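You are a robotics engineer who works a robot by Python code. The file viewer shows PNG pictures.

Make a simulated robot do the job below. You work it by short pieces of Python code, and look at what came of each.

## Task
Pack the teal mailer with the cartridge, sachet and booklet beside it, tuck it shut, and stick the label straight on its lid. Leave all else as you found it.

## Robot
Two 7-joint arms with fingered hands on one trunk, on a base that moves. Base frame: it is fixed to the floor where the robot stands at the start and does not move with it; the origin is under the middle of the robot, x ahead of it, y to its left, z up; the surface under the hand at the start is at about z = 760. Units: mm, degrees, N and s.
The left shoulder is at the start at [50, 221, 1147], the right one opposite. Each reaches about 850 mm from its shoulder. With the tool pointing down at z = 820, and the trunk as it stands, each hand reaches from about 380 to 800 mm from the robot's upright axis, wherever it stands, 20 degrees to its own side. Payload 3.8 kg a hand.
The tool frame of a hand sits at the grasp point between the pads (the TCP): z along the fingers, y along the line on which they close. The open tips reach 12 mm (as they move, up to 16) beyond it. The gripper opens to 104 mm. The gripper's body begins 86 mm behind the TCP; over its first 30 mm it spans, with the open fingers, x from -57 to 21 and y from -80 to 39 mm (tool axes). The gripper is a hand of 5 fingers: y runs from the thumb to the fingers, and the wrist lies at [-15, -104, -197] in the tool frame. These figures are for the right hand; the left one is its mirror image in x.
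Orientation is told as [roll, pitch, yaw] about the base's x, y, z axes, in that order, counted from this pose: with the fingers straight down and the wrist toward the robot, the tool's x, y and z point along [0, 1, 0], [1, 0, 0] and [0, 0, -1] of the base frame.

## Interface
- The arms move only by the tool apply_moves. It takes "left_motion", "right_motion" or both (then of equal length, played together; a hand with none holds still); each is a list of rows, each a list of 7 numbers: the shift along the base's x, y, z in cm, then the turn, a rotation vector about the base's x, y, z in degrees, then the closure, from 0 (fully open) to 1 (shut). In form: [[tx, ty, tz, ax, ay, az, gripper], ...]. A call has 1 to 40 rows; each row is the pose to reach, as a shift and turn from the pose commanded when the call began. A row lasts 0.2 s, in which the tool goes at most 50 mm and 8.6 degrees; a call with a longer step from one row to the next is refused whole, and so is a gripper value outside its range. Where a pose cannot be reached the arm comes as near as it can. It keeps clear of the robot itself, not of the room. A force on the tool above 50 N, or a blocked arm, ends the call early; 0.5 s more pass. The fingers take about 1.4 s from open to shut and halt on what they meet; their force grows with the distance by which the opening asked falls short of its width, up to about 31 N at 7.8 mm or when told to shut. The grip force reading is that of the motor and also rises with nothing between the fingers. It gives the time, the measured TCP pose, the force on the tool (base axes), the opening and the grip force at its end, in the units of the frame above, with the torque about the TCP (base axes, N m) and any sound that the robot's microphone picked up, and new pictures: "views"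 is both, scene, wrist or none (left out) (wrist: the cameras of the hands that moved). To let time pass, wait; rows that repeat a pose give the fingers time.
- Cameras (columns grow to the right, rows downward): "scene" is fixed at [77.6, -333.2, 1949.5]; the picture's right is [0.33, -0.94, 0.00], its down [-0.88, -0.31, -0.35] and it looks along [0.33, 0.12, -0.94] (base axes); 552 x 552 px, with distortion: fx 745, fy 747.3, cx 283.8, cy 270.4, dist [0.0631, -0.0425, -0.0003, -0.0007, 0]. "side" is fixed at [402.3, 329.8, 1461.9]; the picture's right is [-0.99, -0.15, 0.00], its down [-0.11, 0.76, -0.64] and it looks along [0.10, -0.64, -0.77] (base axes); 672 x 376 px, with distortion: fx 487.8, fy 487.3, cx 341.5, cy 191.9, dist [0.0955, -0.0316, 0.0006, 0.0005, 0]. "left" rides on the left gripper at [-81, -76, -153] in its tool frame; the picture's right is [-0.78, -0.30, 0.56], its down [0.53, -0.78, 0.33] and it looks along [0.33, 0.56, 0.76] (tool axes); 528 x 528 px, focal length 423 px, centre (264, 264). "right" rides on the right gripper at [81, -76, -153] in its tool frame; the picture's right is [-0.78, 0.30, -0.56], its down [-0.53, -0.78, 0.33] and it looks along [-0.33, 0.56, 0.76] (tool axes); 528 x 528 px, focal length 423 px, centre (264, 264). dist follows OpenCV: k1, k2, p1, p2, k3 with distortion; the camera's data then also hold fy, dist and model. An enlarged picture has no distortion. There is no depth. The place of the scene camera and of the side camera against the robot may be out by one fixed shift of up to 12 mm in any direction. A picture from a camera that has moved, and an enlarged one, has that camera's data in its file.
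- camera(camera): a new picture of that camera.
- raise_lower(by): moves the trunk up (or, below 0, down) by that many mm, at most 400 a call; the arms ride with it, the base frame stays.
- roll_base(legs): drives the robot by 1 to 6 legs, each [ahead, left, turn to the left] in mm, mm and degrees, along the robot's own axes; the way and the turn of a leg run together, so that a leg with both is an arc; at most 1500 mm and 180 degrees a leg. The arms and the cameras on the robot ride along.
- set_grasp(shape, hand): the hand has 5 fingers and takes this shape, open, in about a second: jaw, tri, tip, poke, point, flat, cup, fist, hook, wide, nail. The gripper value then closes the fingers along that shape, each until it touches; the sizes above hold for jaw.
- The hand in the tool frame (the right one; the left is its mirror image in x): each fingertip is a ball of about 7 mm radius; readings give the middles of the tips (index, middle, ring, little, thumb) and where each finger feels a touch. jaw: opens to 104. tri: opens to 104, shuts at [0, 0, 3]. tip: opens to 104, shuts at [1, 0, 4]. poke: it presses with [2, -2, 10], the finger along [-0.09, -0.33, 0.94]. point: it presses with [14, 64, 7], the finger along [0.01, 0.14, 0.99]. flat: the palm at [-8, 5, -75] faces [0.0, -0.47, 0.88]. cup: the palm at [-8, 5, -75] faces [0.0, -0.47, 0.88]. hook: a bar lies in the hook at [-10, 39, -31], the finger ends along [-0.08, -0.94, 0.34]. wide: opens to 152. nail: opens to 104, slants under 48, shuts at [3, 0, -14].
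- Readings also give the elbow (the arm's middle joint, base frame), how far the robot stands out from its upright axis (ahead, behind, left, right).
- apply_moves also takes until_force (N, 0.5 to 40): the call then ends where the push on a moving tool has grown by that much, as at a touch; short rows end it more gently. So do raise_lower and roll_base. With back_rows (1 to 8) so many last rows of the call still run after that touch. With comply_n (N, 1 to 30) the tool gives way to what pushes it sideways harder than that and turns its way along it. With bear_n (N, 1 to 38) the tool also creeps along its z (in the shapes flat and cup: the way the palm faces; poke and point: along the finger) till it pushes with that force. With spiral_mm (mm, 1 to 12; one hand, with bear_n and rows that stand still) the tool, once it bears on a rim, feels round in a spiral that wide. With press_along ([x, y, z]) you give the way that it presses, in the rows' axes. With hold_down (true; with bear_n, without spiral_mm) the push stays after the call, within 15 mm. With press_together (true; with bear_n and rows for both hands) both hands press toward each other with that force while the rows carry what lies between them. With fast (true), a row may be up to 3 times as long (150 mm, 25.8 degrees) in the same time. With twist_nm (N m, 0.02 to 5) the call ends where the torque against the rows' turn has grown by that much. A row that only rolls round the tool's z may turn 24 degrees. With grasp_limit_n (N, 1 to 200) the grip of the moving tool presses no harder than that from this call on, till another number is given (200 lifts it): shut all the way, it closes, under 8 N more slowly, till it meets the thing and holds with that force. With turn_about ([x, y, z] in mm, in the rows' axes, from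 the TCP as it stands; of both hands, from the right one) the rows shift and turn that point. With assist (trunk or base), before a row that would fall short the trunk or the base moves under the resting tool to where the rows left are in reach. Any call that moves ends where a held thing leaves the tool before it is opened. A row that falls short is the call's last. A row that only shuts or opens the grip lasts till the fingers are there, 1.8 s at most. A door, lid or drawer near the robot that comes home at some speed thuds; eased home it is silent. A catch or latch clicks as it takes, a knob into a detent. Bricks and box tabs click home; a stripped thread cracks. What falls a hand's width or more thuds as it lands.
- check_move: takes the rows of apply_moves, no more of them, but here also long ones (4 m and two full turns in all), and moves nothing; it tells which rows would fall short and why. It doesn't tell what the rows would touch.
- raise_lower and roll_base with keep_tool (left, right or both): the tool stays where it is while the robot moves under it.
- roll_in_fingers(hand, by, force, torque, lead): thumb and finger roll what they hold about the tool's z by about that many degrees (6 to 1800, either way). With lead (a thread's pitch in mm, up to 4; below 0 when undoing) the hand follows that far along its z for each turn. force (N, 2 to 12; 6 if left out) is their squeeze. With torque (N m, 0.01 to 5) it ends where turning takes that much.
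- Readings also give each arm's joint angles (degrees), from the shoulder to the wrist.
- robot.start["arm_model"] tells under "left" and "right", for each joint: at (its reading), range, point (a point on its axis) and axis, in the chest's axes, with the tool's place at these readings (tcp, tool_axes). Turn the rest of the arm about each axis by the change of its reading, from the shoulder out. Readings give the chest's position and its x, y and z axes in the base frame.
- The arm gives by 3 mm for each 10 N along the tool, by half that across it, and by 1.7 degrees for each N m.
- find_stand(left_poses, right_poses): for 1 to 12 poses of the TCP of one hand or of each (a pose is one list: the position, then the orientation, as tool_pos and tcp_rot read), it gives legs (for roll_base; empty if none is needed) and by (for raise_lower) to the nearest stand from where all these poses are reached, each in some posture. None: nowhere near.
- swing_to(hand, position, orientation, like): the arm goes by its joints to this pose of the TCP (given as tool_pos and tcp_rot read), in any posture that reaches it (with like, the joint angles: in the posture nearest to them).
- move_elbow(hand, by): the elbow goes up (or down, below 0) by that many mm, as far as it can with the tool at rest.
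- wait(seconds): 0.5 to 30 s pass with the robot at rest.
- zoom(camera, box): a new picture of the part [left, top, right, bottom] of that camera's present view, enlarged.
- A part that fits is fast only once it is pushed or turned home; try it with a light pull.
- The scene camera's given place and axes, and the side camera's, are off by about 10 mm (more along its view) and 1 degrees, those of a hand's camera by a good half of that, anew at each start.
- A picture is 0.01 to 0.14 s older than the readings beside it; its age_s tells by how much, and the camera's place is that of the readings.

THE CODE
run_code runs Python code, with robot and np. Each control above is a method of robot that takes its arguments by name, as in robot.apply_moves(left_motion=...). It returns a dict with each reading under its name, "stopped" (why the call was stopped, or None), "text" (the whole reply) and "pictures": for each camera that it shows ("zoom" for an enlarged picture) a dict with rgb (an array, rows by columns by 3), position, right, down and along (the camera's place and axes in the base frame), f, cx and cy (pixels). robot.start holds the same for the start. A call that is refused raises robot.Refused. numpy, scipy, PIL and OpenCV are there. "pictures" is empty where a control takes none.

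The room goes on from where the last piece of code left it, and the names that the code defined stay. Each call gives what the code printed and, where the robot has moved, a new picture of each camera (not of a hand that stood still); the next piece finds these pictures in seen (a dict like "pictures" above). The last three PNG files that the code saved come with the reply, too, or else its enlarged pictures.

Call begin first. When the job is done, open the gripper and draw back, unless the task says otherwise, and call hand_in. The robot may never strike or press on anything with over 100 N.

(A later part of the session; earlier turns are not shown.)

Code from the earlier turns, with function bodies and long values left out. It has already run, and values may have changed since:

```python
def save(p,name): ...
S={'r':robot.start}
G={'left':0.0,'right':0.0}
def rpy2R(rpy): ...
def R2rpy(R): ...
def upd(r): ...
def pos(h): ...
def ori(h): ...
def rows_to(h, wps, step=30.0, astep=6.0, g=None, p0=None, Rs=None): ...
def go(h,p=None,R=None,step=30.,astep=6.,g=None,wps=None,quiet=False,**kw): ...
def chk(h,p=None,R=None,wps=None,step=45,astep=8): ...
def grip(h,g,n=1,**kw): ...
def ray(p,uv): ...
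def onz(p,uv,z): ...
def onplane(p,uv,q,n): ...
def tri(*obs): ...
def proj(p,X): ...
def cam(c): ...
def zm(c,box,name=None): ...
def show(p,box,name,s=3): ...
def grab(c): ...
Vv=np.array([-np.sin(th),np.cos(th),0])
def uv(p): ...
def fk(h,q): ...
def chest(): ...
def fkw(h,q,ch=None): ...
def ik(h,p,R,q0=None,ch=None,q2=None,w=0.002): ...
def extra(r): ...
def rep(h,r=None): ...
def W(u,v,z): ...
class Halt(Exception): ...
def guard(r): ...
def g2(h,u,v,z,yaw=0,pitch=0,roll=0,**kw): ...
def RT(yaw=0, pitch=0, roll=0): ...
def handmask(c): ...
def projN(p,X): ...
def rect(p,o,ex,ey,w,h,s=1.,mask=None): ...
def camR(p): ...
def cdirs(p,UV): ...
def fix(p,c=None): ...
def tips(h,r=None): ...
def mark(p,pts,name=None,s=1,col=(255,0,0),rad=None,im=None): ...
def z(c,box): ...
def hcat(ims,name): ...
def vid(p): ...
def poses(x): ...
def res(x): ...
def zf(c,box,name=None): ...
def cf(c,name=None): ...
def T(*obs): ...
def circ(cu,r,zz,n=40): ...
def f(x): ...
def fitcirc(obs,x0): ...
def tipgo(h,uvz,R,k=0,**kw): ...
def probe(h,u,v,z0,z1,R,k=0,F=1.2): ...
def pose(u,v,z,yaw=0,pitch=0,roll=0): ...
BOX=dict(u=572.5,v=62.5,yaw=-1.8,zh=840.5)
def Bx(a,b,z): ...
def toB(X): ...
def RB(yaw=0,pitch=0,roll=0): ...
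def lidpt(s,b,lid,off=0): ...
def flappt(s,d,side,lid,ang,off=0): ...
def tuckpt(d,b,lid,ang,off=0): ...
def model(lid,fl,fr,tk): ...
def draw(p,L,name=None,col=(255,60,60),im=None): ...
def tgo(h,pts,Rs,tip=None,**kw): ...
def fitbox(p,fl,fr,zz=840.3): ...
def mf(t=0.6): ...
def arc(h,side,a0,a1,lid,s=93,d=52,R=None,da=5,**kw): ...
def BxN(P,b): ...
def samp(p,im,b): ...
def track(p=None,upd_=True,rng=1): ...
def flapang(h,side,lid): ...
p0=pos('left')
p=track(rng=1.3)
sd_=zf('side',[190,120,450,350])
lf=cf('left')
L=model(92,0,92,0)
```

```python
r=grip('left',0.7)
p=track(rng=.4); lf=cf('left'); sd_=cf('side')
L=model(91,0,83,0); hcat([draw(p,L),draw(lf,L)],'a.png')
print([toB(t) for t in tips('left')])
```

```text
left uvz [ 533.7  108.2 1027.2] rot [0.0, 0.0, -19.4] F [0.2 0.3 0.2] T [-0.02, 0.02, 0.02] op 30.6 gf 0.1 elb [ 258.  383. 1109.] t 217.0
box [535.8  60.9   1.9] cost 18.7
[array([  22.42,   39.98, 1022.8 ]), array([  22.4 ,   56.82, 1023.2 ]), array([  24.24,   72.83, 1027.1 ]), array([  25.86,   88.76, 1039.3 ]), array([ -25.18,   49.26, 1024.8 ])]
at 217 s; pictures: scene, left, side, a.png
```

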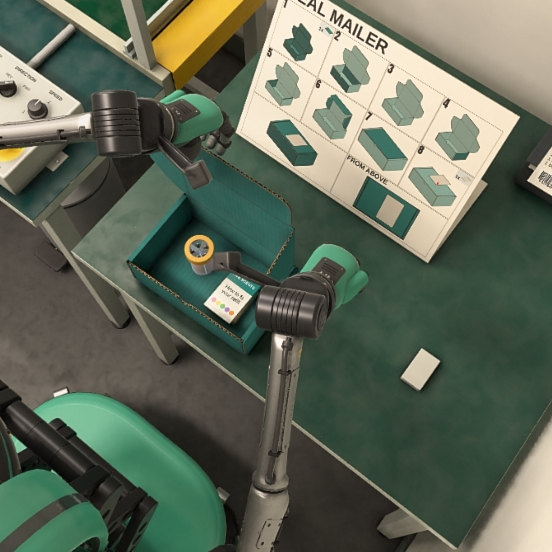

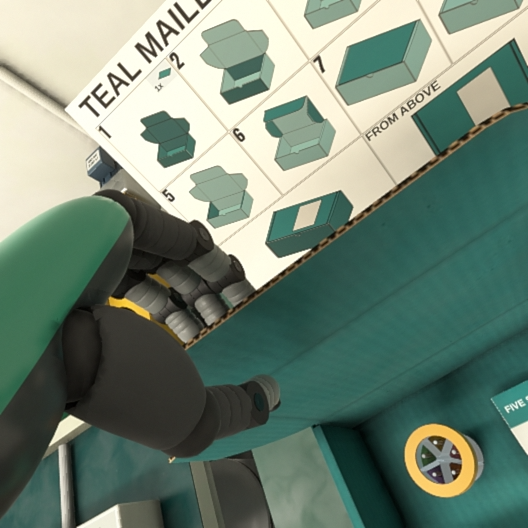

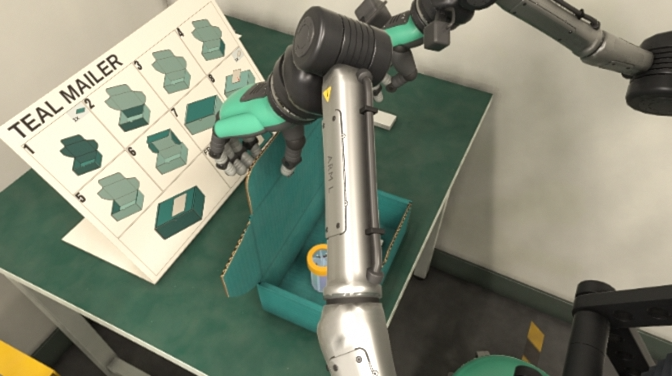

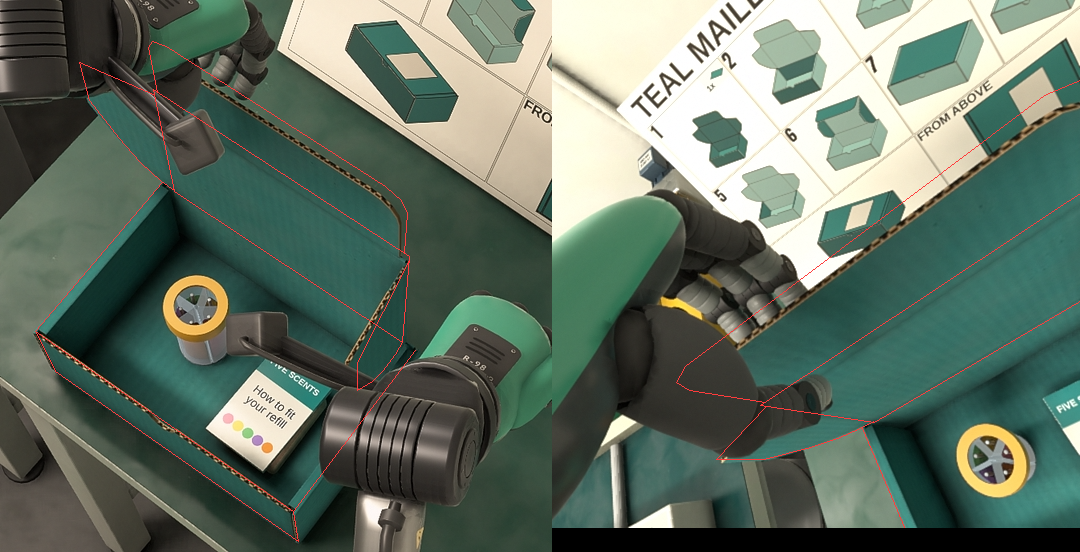

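```python
r=go('left',Bx(1,45,999),RB(-3.5),step=5,until_force=3)
r=grip('left',1.0,grasp_limit_n=28); print([toB(t) for t in tips('left')])
Rp=RB(20,-45)
guard(tgo('right',[(-70,-175,950)],Rp))
guard(tgo('right',[(-50,-128,935)],Rp,step=12))
p=track(rng=.4); q=cf('right'); L=model(90,0,87,0); hcat([draw(p,L),draw(q,L)],'a.png'); flapang('right',-1,90)
```

```text
left uvz [535.4 106.8 999.6] rot [0.0, 0.0, -19.4] F [ 0.3 -0.3  0.7] T [-0.01, -0.02, 0.01] op 30.6 gf 0.0 elb [ 255.  385. 1101.] t 218.6
left uvz [535.3 106.6 999.5] rot [0.0, 0.0, -19.4] F [-0.3  0.3  0.2] T [-0.02, -0.01, -0.06] op 0.0 gf 27.6 elb [ 255.  385. 1101.] t 220.5
[array([  4.53,  40.12, 995.8 ]), array([  4.92,  57.13, 996.5 ]), array([  4.65,  73.18, 999.6 ]), array([   6.29,   87.7 , 1011.5 ]), array([ -6.27,  45.12, 997.5 ])]
right uvz [ 472.8 -119.1  950.6] rot [-0.3, -45.1, 4.3] F [-0.1 -0.  -0.4] T [0.01, -0.01, 0.01] op 0.0 gf 0.1 elb [ -31. -321. 1041.] t 222.6
right uvz [488.  -73.1 937.6] rot [-0.3, -44.9, 4.2] F [-0.4 -0.2  0.1] T [-0.03, 0.02, 0.02] op 0.0 gf 0.1 elb [ -15. -280. 1006.] t 224.0
box [530.   60.4   4.3] cost 16.2
flap ang 75 r 55 s 95
at 224 s; pictures: scene, right, left, side, a.png
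```

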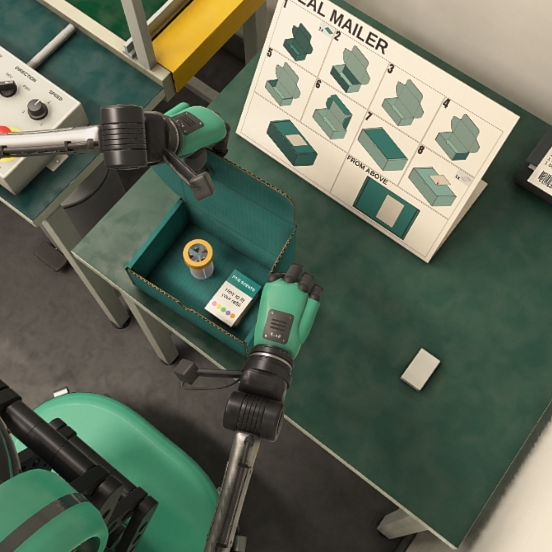

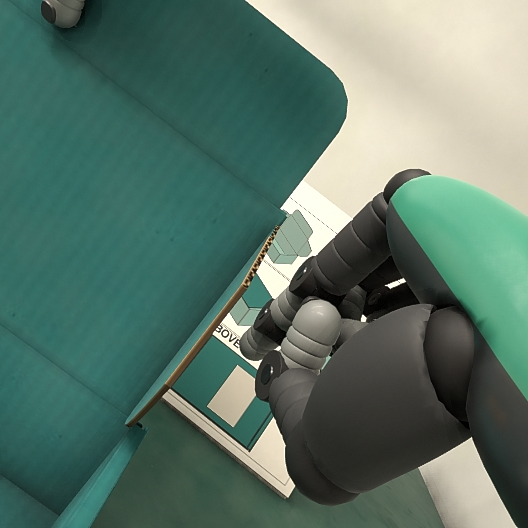

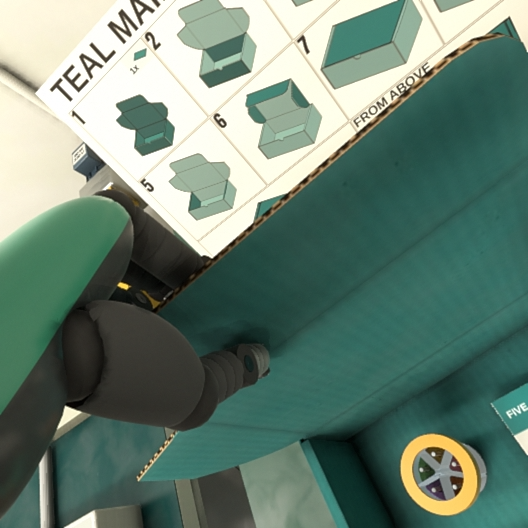

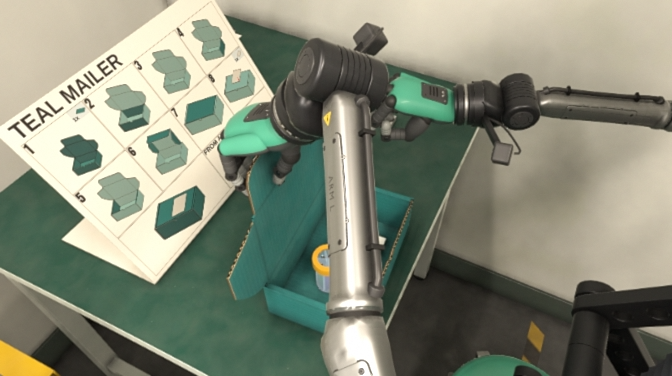

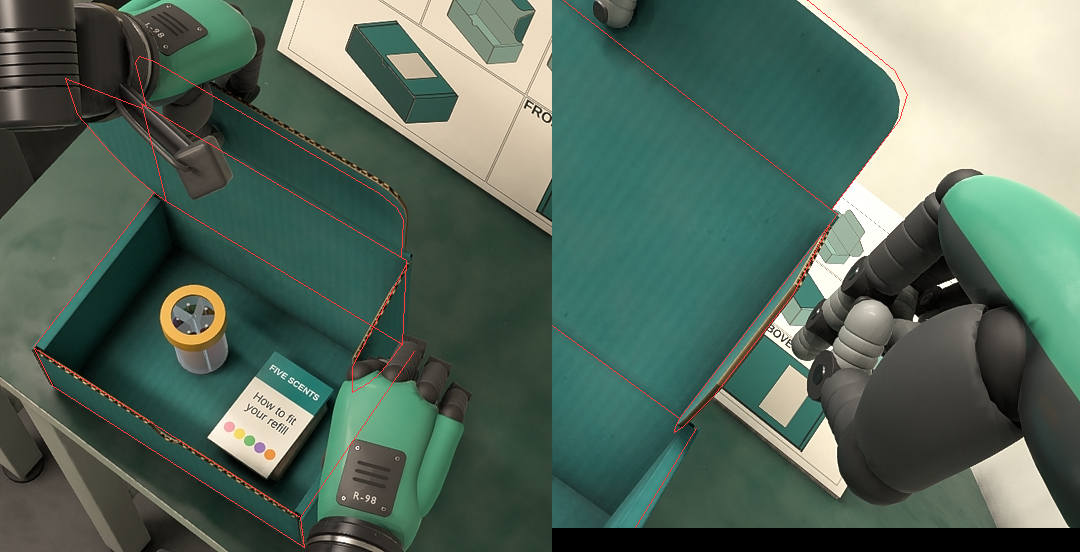

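```python
Rp=RB(10,-45)
r=arc('right',-1,75,118,91,R=Rp,d=50,s=95); print(r.get('right_touch')); mf()
p=track(rng=.5); a=flapang('right',-1,91)
r=arc('right',-1,a,143,91,R=Rp,d=50,s=95); print(r.get('right_touch')); mf()
p=track(rng=.5); a=flapang('right',-1,91); q=cf('right')
L=model(91,0,a,0); hcat([draw(p,L),draw(q,L)],'a.png')
```

```text
right uvz [490.9 -33.6 937. ] rot [-0.1, -44.8, -2.9] F [-1.5 -1.3 -0.2] T [0.01, 0.04, 0.01] op 0.0 gf 0.0 elb [ -29. -181.  977.] t 226.5
[[5.9, 4.8, 11.3], None, None, None, None]
  meanF L [-0.22  0.74  0.37] [-0.06, 0.0, -0.02] R [-0.69 -1.02  0.17] [0.0, -0.01, 0.0]
box [529.   60.5   5. ] cost 29.3
flap ang 120 r 48 s 94
right uvz [496.2 -14.2 939.6] rot [0.5, -44.8, -3.7] F [ 0.  -2.  -0.2] T [-0.01, -0.03, -0.02] op 0.0 gf 0.0 elb [ -26. -159.  975.] t 228.6
[[4.9, 1.3, 9.5], None, None, None, None]
  meanF L [0.25 1.5  0.05] [-0.05, 0.02, -0.03] R [-1.13 -1.95  0.03] [0.0, 0.04, -0.01]
box [528.9  61.    5.5] cost 28.2
flap ang 141 r 52 s 97
at 229 s; pictures: scene, right, side, a.png
```

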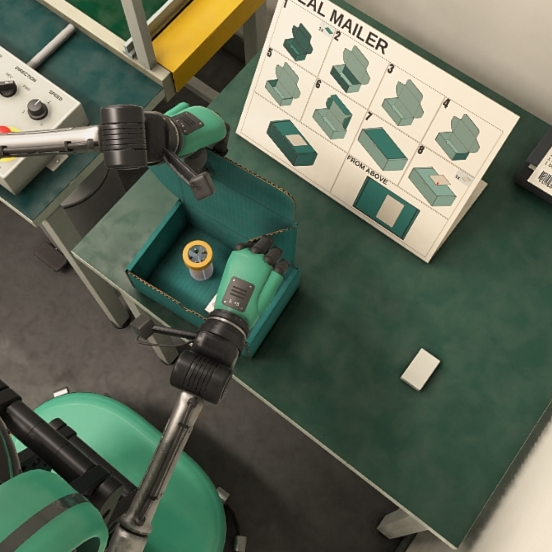

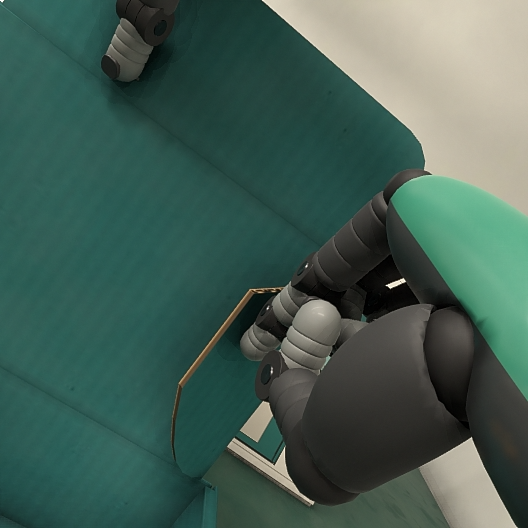

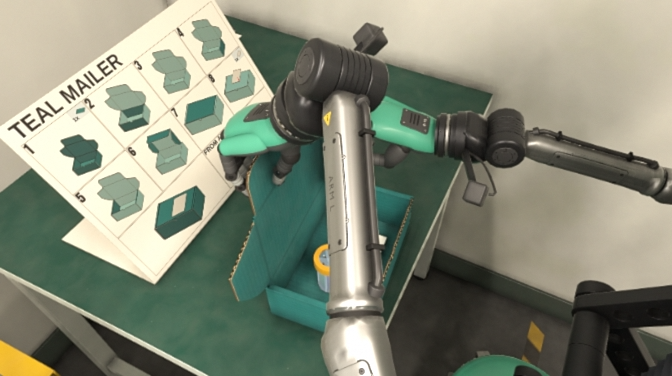

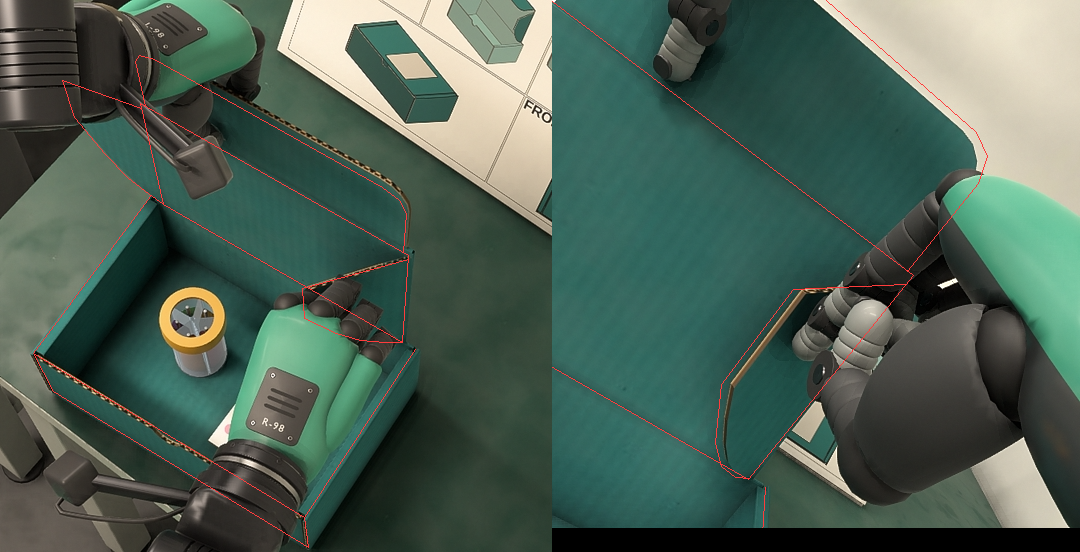

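```python
r=arc('right',-1,a,147,91,R=Rp,d=50,s=95); mf(1.0); a=flapang('right',-1,91)
r=arc('right',-1,a,90,91,R=Rp,d=54,s=95)
guard(tgo('right',[(-75,-150,950)],Rp))
p=track(rng=.4); q=cf('right')
L=model(91,0,103,0); hcat([draw(p,L),draw(q,L)],'a.png')
```

```text
right uvz [499.5 -12.1 937.8] rot [-0.2, -45.1, -3.0] F [-2.7 -4.4  1.7] T [0.02, 0.03, -0.04] op 0.0 gf 0.1 elb [ -23. -160.  974.] t 230.1
  meanF L [1.13 2.79 0.31] [-0.04, -0.02, -0.06] R [-1.89 -3.05  0.02] [-0.01, 0.04, 0.01]
flap ang 143 r 54 s 92
right uvz [490.6 -57.  937.9] rot [-0.1, -45.1, -3.4] F [ 0.5  0.7 -0.5] T [0.01, 0.02, 0.0] op 0.0 gf 0.2 elb [ -33. -203.  979.] t 234.0
right uvz [ 466.2 -100.1  956.5] rot [0.0, -45.1, -3.4] F [ 0.3 -0.  -0.3] T [0.02, -0.01, 0.02] op 0.0 gf 0.1 elb [ -55. -244. 1000.] t 234.8
box [533.1  60.7   6. ] cost 22.9
at 235 s; pictures: scene, right, side, a.png
```

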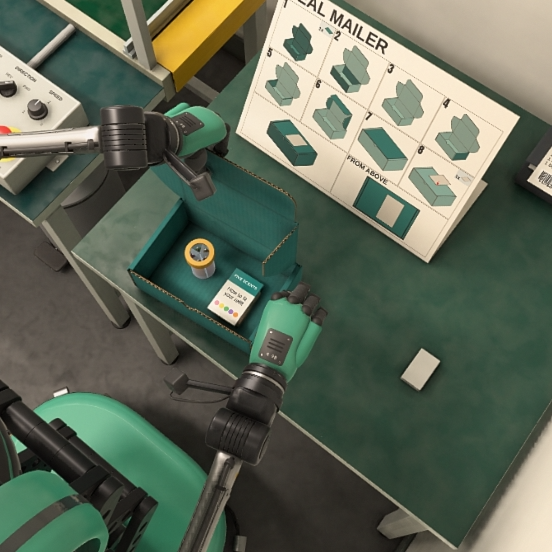

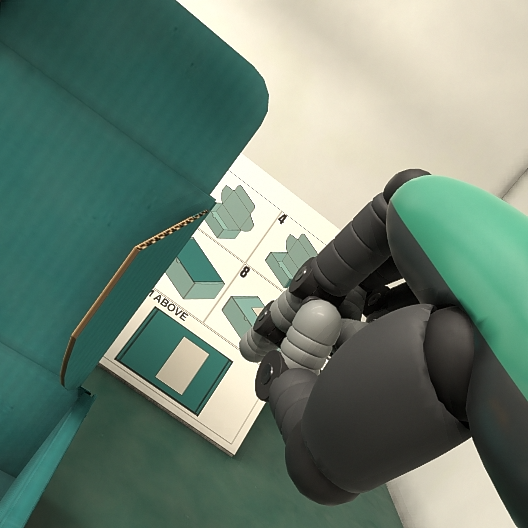

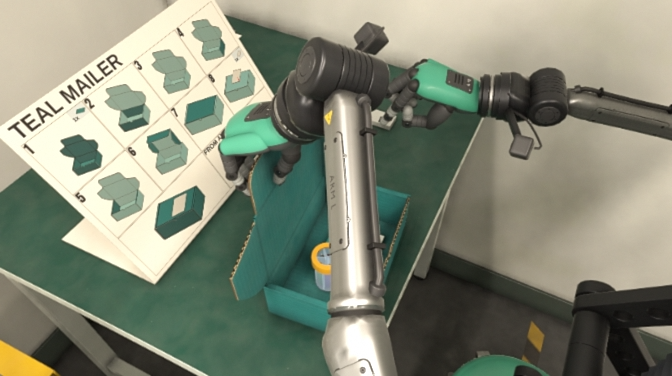

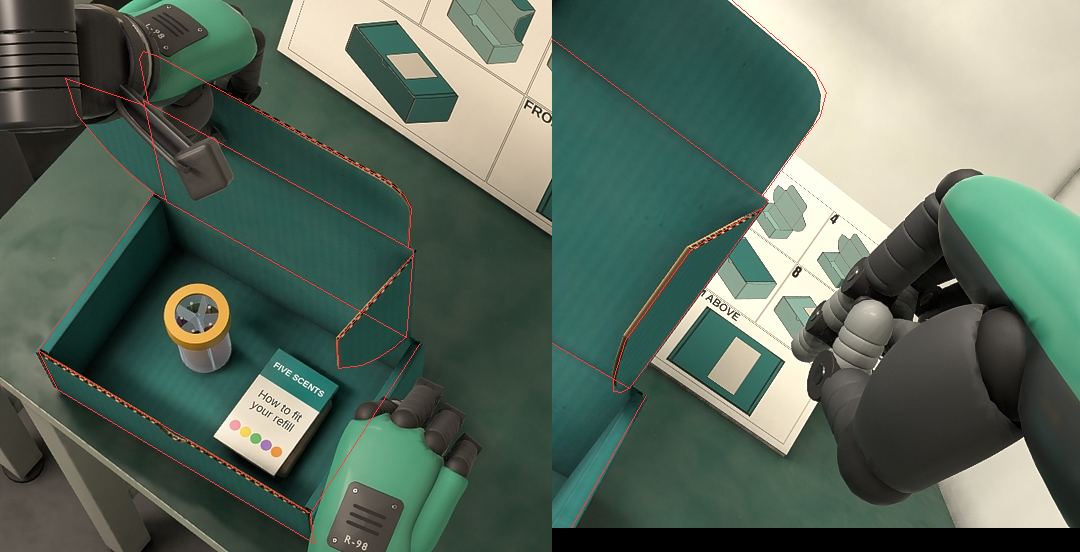

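```python
r=grip('left',0.62)
guard(go('left',pos('left')+[0,0,95],step=15))
guard(go('left',wps=[(W(500,290,1090),RT(0)),(W(470,310,980),RT(-5))]))
p=track(rng=.4)
Rq=RB(10,-40)
guard(tgo('right',[(-185,-120,930),(-185,25,880),(-172,25,808)],Rq,step=25))
```

```text
left uvz [535.5 105.  999.7] rot [0.0, 0.1, -19.4] F [-0.1 -0.3 -0.1] T [-0.02, 0.0, 0.02] op 39.2 gf 0.0 elb [ 256.  388. 1103.] t 236.3
left uvz [ 535.   105.  1094.4] rot [0.0, 0.1, -19.4] F [-0.   0.7 -0.5] T [0.0, -0.01, -0.01] op 39.0 gf 0.1 elb [ 283.  372. 1138.] t 238.1
left uvz [471.3 312.4 978.4] rot [0.0, -0.2, -22.3] F [0.7 0.1 0. ] T [-0.01, -0.01, -0.02] op 39.0 gf 0.1 elb [ 118.  543. 1129.] t 240.8
box [533.1  60.8   5.9] cost 21.6
right uvz [361.4  65.1 811.8] rot [-0.1, -40.1, -1.4] F [ 0.1  0.3 -0.3] T [-0.01, 0.01, -0.01] op 0.0 gf 0.1 elb [ -86. -199.  993.] t 245.3
at 245 s; pictures: scene, right, left, side, 283_zoom.png
```

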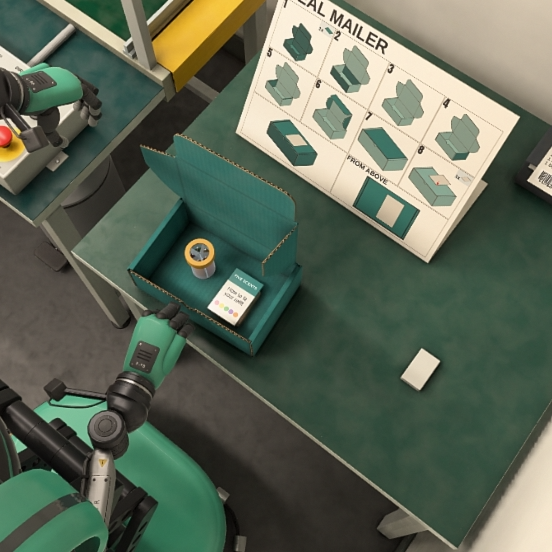

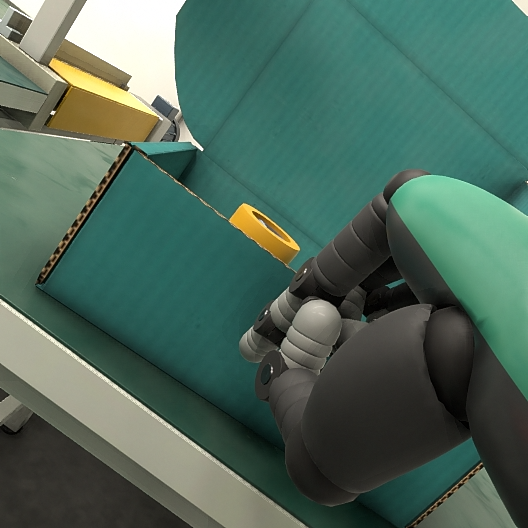

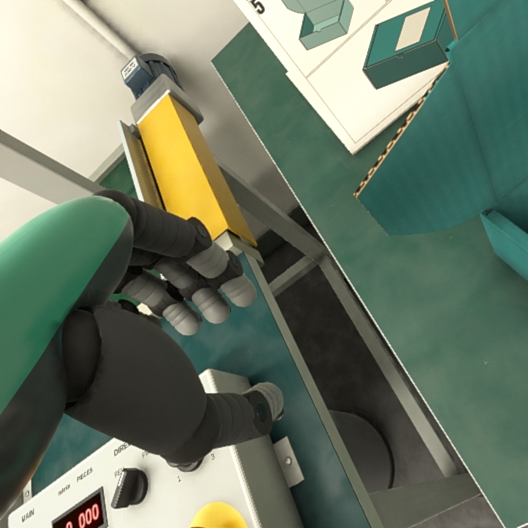

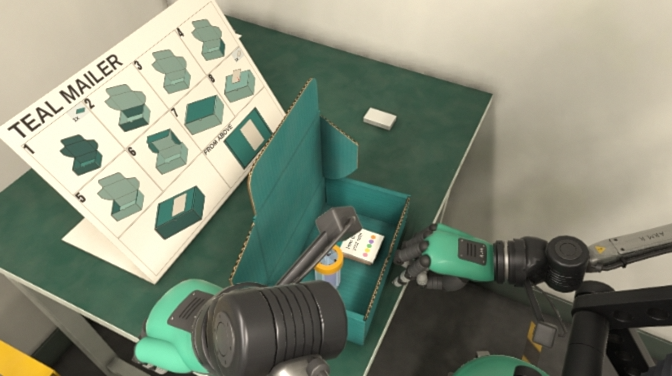

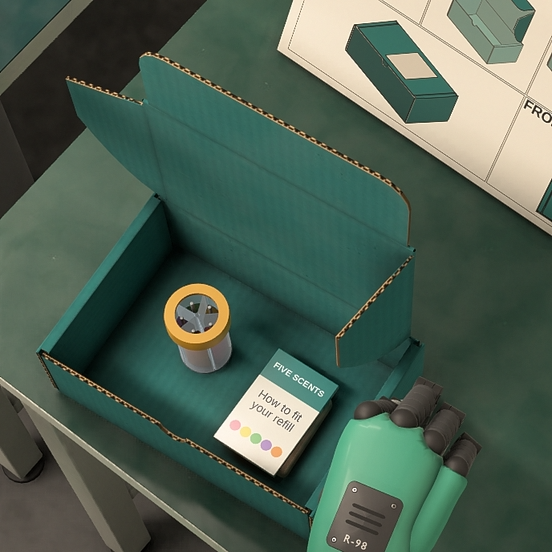

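```python
p0=pos('right')
guard(go('right',p0+W(53,0,0),step=4)); mf()
guard(go('right',wps=[(p0+W(35,0,0),None),(p0+W(30,-40,90),None)],step=20))
BOX['u']+=37; p=track(rng=.7)
```

```text
right uvz [412.9  63.7 811.4] rot [0.1, -40.0, -1.5] F [-0.2 -0.3 -0.2] T [0.0, -0.02, 0.01] op 0.0 gf 0.0 elb [ -40. -191.  979.] t 248.6
  meanF L [-0.02  0.07  0.04] [0.0, 0.0, 0.03] R [ 0.43  0.13 -0.37] [0.0, -0.01, 0.06]
right uvz [391.   24.7 901.3] rot [0.1, -40.1, -1.3] F [-0.3 -0.3  0.3] T [0.02, 0.01, 0.0] op 0.0 gf 0.0 elb [ -51. -268. 1005.] t 250.9
box [570.8  58.1   3.5] cost 28.9
at 251 s; pictures: scene, right, side, 289_zoom.png
```

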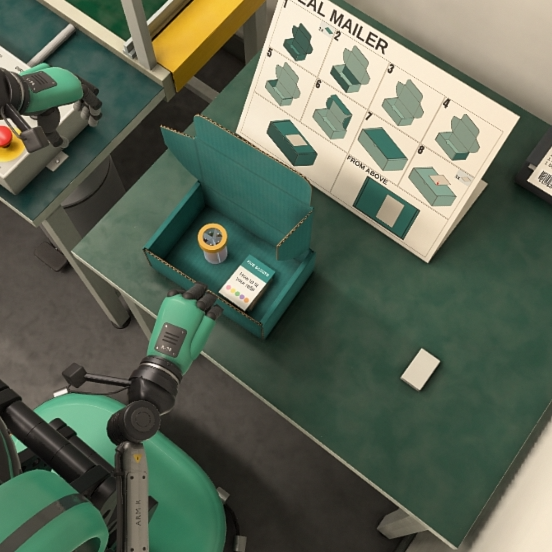

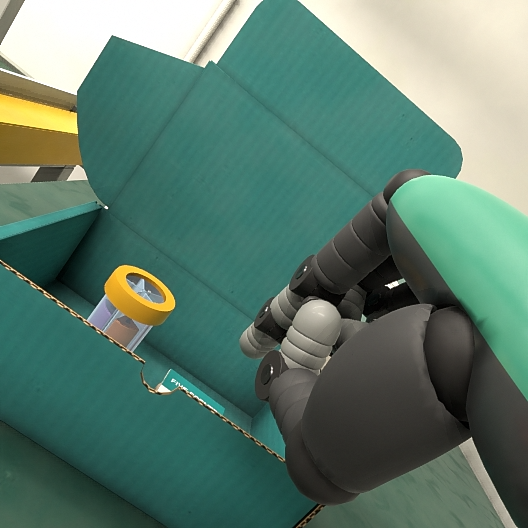

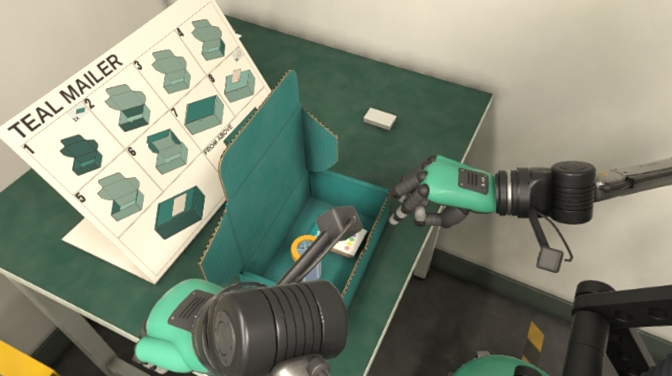

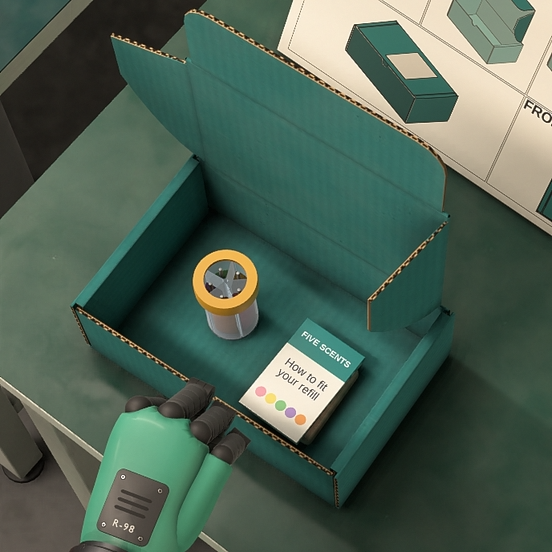

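```python
guard(go('right',W(440,20,1000),RT(10,-20)))
r=upd(robot.set_grasp(shape='jaw',hand='right')); G['right']=0.45
guard(go('right',W(470,15,1095),RB(4,-10)))
guard(go('right',Bx(1,-45,1095),RB(4)))
p=track(rng=.3); q=cf('right')
L=model(90,0,103,3); hcat([draw(p,L),draw(q,L)],'a.png')
```

```text
right uvz [438.8  23.2 999.9] rot [0.1, -19.8, -7.6] F [-1.2 -0.4 -0.2] T [0.01, -0.02, 0.01] op 0.0 gf 0.0 elb [  89. -243.  996.] t 252.3
right uvz [ 471.7   15.  1094.4] rot [-0.2, -9.6, -10.0] F [1.1 0.  0.3] T [-0.02, 0.0, 0.01] op 58.8 gf 0.0 elb [ 194. -191. 1031.] t 254.5
right uvz [ 573.7   12.1 1097.1] rot [0.0, -0.3, -10.5] F [1.1 0.1 1.1] T [-0.01, 0.0, -0.02] op 57.8 gf 0.1 elb [ 267. -191. 1107.] t 255.9
box [570.7  57.8   3.4] cost 37.8
at 256 s; pictures: scene, right, side, a.png
```

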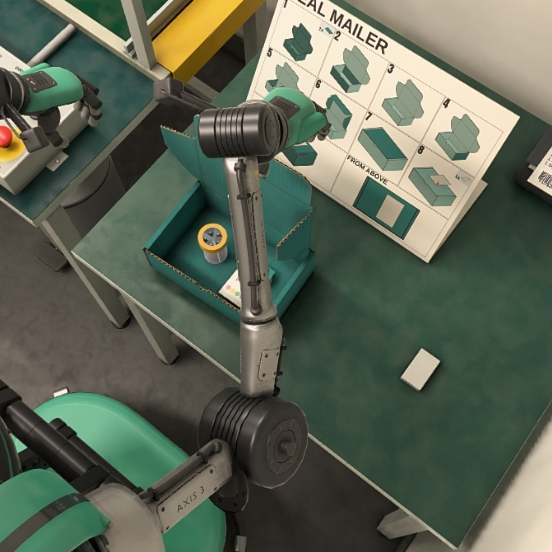

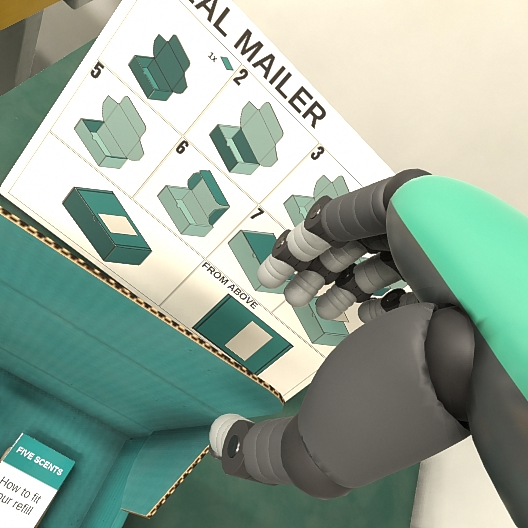

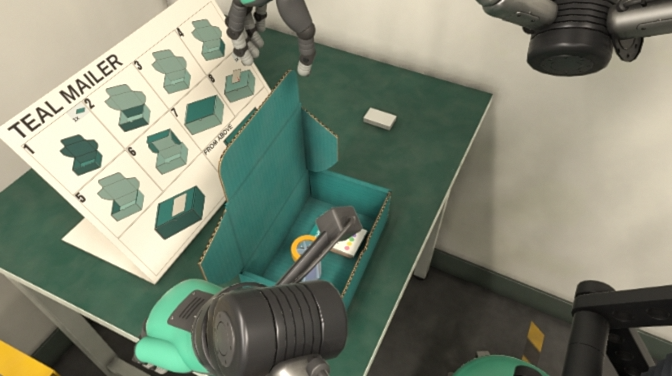

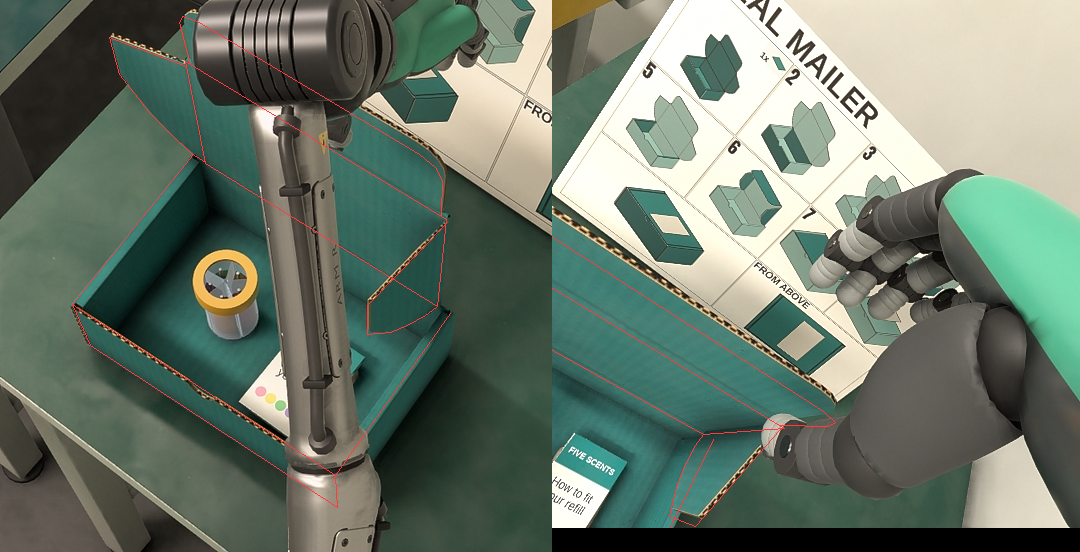

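```python
guard(go('right',Bx(4,-42,1040),RB(5),step=15,g=0.6))
r=go('right',Bx(4,-42,999),RB(5),step=5,until_force=3)
r=grip('right',1.0,grasp_limit_n=28); print([toB(t) for t in tips('right')])
p=track(rng=.4)
r=upd(robot.set_grasp(shape='poke',hand='left')); G['left']=0.0; print(r['left_fingertips'])
guard(tgo('left',[(-60,240,1000),(22,172,1000)],RB(0)))
guard(tgo('left',[(22,158,936)],RB(0),step=12))
p=track(rng=.4); q=cf('left')
L=model(90.5,0,103,0); hcat([draw(p,L),draw(q,L)],'a.png')
```

```text
right uvz [ 579.3   15.9 1038.9] rot [-0.1, -0.1, -8.8] F [ 0.2 -1.1  0.8] T [0.01, -0.01, 0.01] op 40.7 gf 0.1 elb [ 248. -196. 1084.] t 257.3
right uvz [575.   16.2 999.8] rot [-0.1, -0.1, -9.4] F [-0.5 -0.2  0.3] T [0.03, 0.02, 0.01] op 40.6 gf 0.0 elb [ 234. -198. 1068.] t 259.3
right uvz [575.3  15.2 999.4] rot [-0.1, -0.1, -9.3] F [-0.5 -0.8  0.7] T [-0.02, 0.0, 0.06] op 0.0 gf 28.2 elb [ 234. -198. 1068.] t 261.3
[array([  8.6 , -36.37, 995.3 ]), array([  8.04, -54.38, 995.83]), array([  8.29, -70.21, 999.56]), array([   9.88,  -85.51, 1012.28]), array([ -3.08, -41.88, 997.59])]
box [567.6  56.8   0.3] cost 35.2
[[-1.3, 10.9, 6.4], [9.3, -3.0, -46.7], [24.7, -6.4, -48.6], [37.9, -8.4, -56.5], [-35.8, 39.8, -31.3]]
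left uvz [ 577.6  228.7 1007.6] rot [0.1, 0.1, -17.7] F [-0.5  0.   0.5] T [-0.01, -0.02, -0.01] op 0.1 gf 0.1 elb [ 230.  441. 1106.] t 264.8
left uvz [596.7 217.7 937.9] rot [-0.2, 0.2, -17.3] F [1.4 0.2 2. ] T [-0.04, 0.11, 0.01] op 0.1 gf 0.2 elb [ 228.  425. 1089.] t 266.6
box [567.5  57.1   0.2] cost 37.2
at 267 s; pictures: scene, right, left, side, a.png
```

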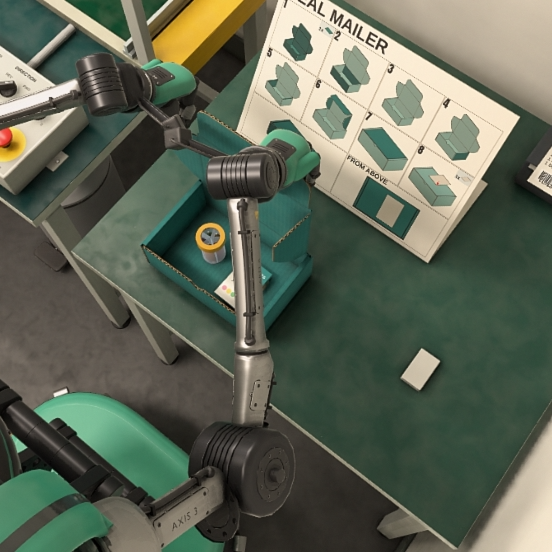

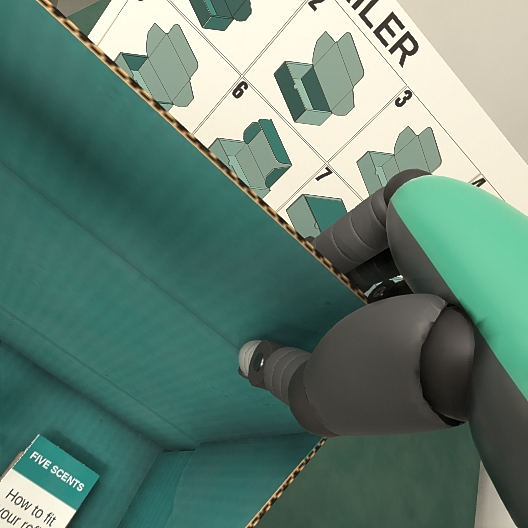

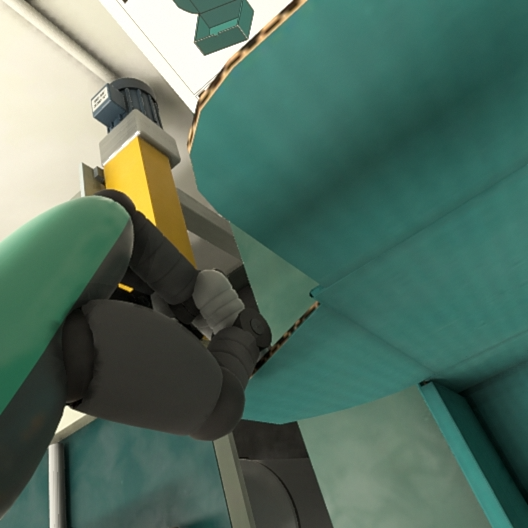

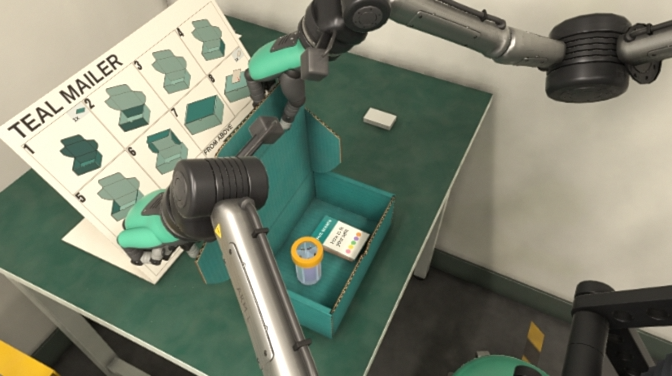

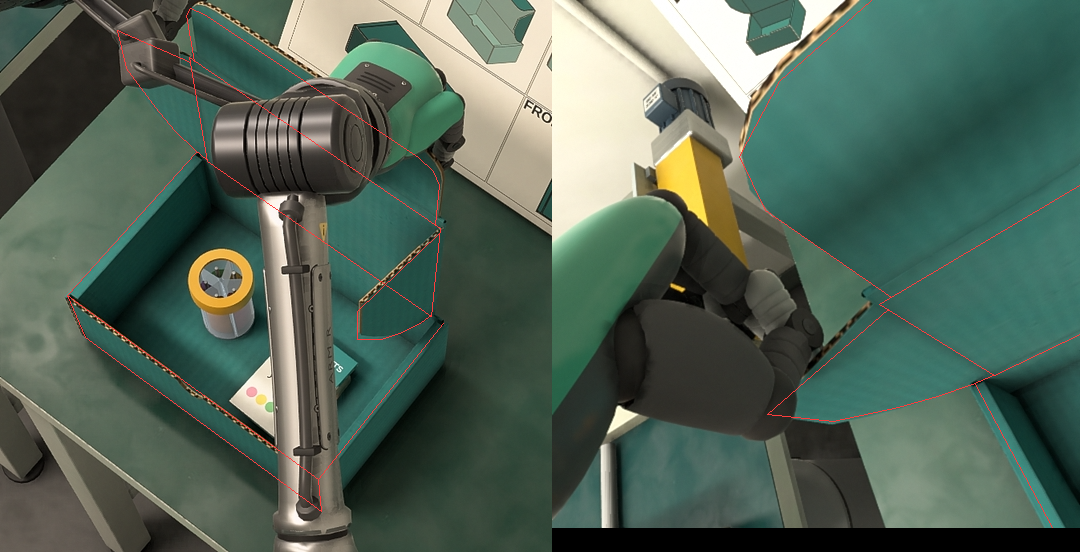

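```python
print(S['r']['left_fingertips'],S['r'].get('left_touch'))
guard(go('left',wps=[(pos('left')+[0,0,60],None),(W(540,290,1040),None)],step=20))
r=upd(robot.set_grasp(shape='tri',hand='left')); G['left']=0.0; print(r['left_fingertips'])
r=upd(robot.set_grasp(shape='poke',hand='left')); r=upd(robot.wait(seconds=.5)); print(r['left_fingertips'])
```

```text
[[-4.1, -9.9, -0.4], [9.3, -4.8, -46.2], [25.1, -6.9, -54.8], [37.6, -9.1, -61.3], [-15.8, 6.4, -38.4]] [None, None, None, None, [-17.8, -24.8, -26.2]]
left uvz [ 538.4  291.5 1037.9] rot [-0.1, 0.0, -17.2] F [ 0.4  0.1 -0.3] T [-0.01, 0.03, -0.01] op 0.1 gf 0.0 elb [ 194.  495. 1124.] t 268.8
[[-6.6, 56.3, 3.8], [9.1, 55.0, 5.2], [25.1, -6.9, -54.8], [37.6, -9.1, -61.3], [0.0, -57.4, 1.6]]
[[-1.3, 1.3, 3.1], [8.6, -4.6, -46.9], [24.8, -6.7, -55.4], [36.8, -8.5, -61.3], [-5.3, -2.8, -41.1]]
at 272 s; pictures: scene, left, side
```

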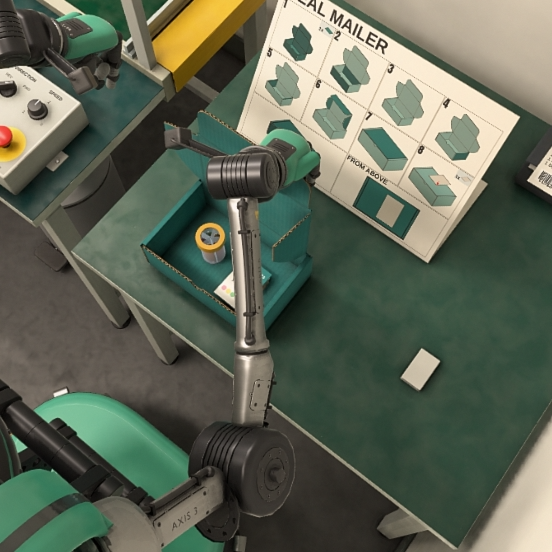

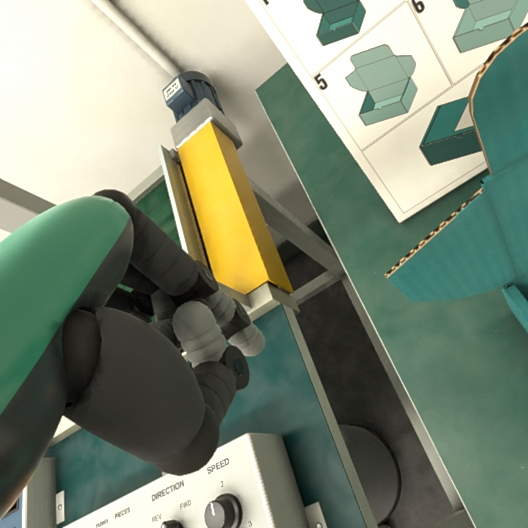

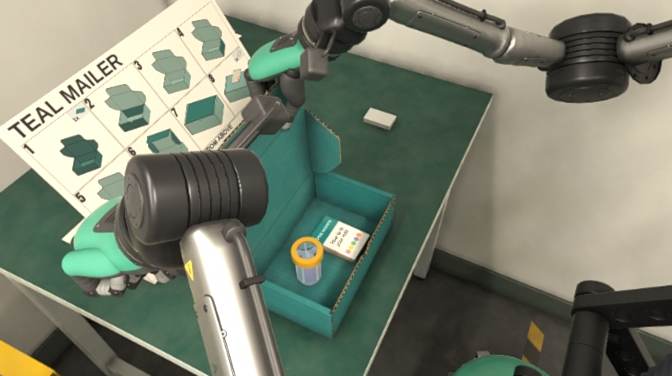

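```python
guard(tgo('left',[(20,165,1000)],RB(0,5)))
r=tgo('left',[(20,158,944)],RB(0,5),step=6,until_force=2); print(r['left_fingertips'],r.get('left_touch'))
r=arc('left',1,0,45,91,s=103,R=RB(0,5)); print(r.get('left_touch')); mf()
p=track(rng=.6); a=flapang('left',1,92)
r=arc('left',1,a,70,92,s=103,R=RT(3,3)); print(r.get('left_touch')); mf()
p=track(rng=.6); a=flapang('left',1,92); q=cf('left')
L=model(92,a,103,0); hcat([draw(p,L),draw(q,L)],'a.png')
```

```text
left uvz [ 585.7  223.9 1003.7] rot [-0.2, 4.9, -17.2] F [0.4 0.2 0. ] T [0.01, -0.01, -0.01] op 0.0 gf 0.1 elb [ 245.  427. 1112.] t 273.0
left uvz [587.5 215.7 947.9] rot [0.1, 5.2, -17.3] F [1.1 0.2 0.1] T [0.02, -0.01, -0.03] op 0.0 gf 0.1 elb [ 239.  417. 1092.] t 275.7
[[-1.3, 1.3, 3.1], [8.6, -4.6, -46.9], [24.8, -6.7, -55.4], [36.8, -8.5, -61.3], [-5.3, -2.8, -41.1]] None
left uvz [537.4 207.1 945.6] rot [0.0, 4.8, -17.5] F [0.7 1.4 0.2] T [0.0, 0.02, -0.02] op 0.0 gf 0.1 elb [ 212.  441. 1087.] t 278.0
[[-5.3, -3.8, 2.1], None, None, None, None]
  meanF L [ 1.51  1.27 -0.45] [0.02, -0.02, 0.01] R [-1.56 -1.1   0.16] [-0.01, 0.05, 0.25]
box [558.9  55.   10.1] cost 27.7
flap ang 10 r 49 s 102
left uvz [495.  176.  948.1] rot [-0.1, 3.1, -14.5] F [ 0.8  1.4 -0.5] T [0.0, -0.02, -0.02] op 0.0 gf 0.1 elb [ 203.  436. 1067.] t 281.7
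[[-9.5, -7.8, -0.4], None, None, None, None]
  meanF L [ 1.86  2.24 -1.27] [-0.01, -0.01, 0.01] R [-1.33 -2.29 -0.12] [0.01, 0.1, 0.42]
box [551.9  51.4  16.6] cost 29.4
flap ang 58 r 41 s 109
at 282 s; pictures: scene, left, side, a.png
```

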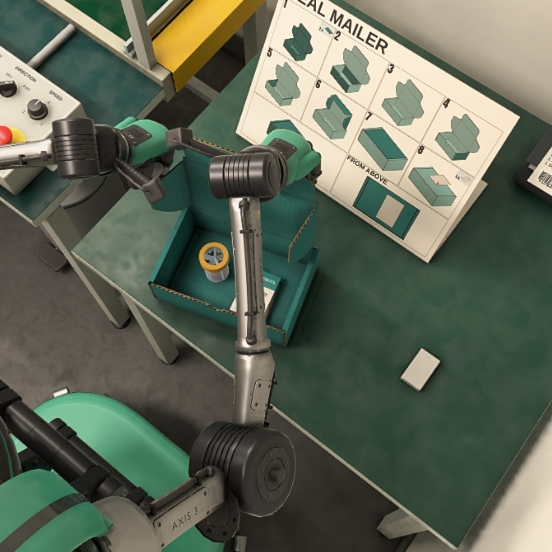

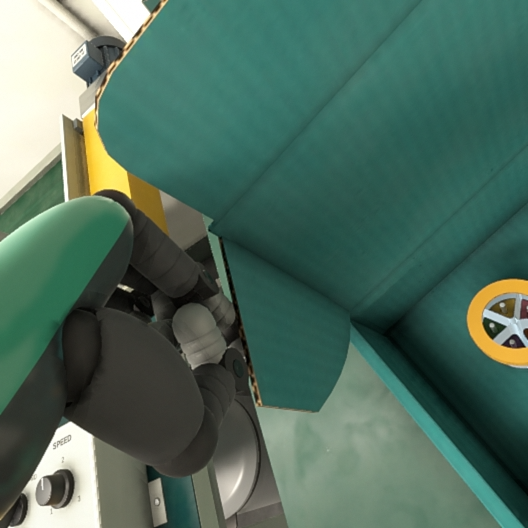

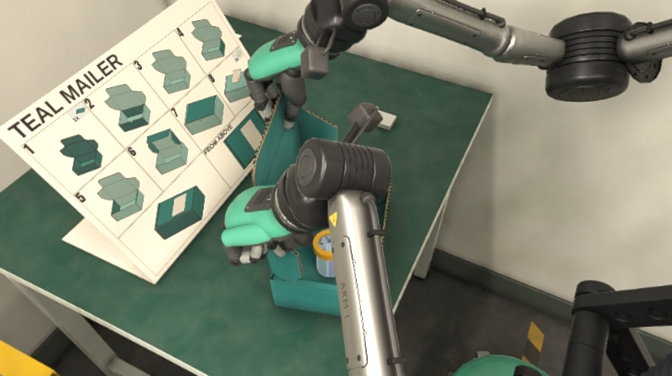

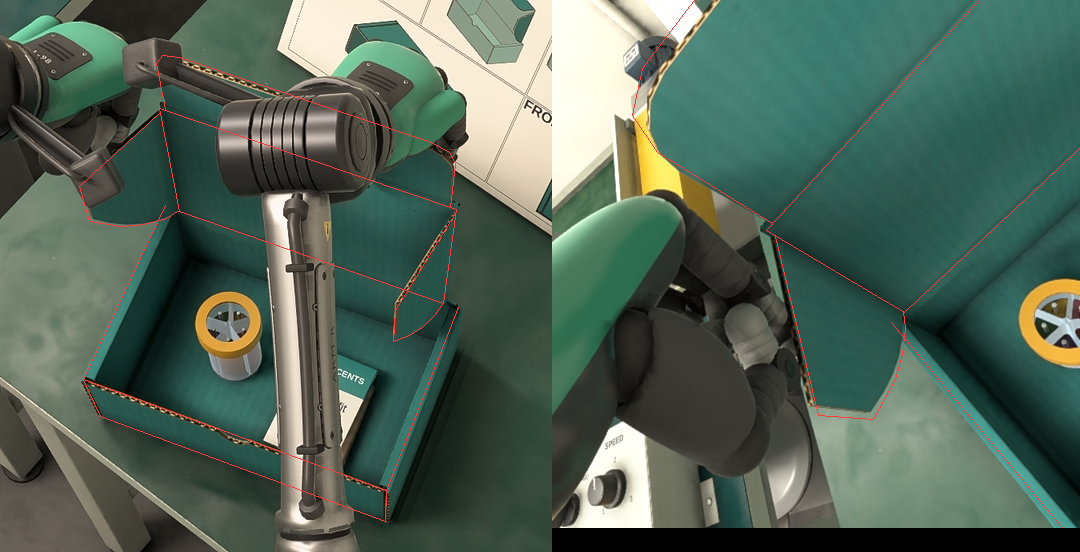

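```python
for tgt,d in ((80,41),(100,42),(116,44)):
    r=arc('left',1,a,tgt,92,s=106,d=d,R=RT(3,0)); print(r.get('left_touch')); mf()
    p=track(rng=.6); a=flapang('left',1,92)
q=cf('left'); L=model(92,a,103,0); hcat([draw(p,L),draw(q,L)],'a.png')
```

```text
left uvz [488.6 160.7 948.1] rot [-0.1, 0.0, -14.9] F [-0.4  2.   1.2] T [-0.03, 0.03, 0.03] op 0.0 gf 0.1 elb [ 199.  432. 1066.] t 283.8
[[-10.2, 3.6, -17.6], None, None, None, None]
  meanF L [-0.08  1.58  1.05] [-0.01, -0.04, 0.01] R [-0.69 -2.79  0.92] [-0.01, 0.13, 0.23]
box [550.6  56.6   9.4] cost 40.1
flap ang 92 r 53 s 105
left uvz [500.3 156.7 947.6] rot [0.2, 0.2, -14.4] F [0.5 2.  0.9] T [-0.07, -0.04, 0.01] op 0.0 gf 0.1 elb [ 204.  423. 1065.] t 285.3
[[-9.4, 10.4, -18.3], None, None, None, None]
  meanF L [-0.04  1.73  1.15] [-0.03, 0.01, 0.01] R [-1.06 -2.41  0.42] [0.04, -0.02, 0.17]
box [551.1  61.8   5. ] cost 43.1
flap ang 107 r 53 s 104
left uvz [507.9 152.9 949.6] rot [-0.2, -0.1, -14.5] F [-0.2  1.5  1.7] T [-0.04, 0.0, 0.0] op 0.0 gf 0.1 elb [ 209.  417. 1066.] t 286.9
[[-9.6, 5.7, -9.6], None, None, None, None]
  meanF L [-0.77  0.66  1.36] [-0.04, -0.03, -0.03] R [-0.02 -0.93 -0.01] [0.05, 0.0, 0.09]
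box [567.1  58.5  -1.5] cost 36.7
flap ang 108 r 71 s 106
at 287 s; pictures: scene, left, side, a.png
```

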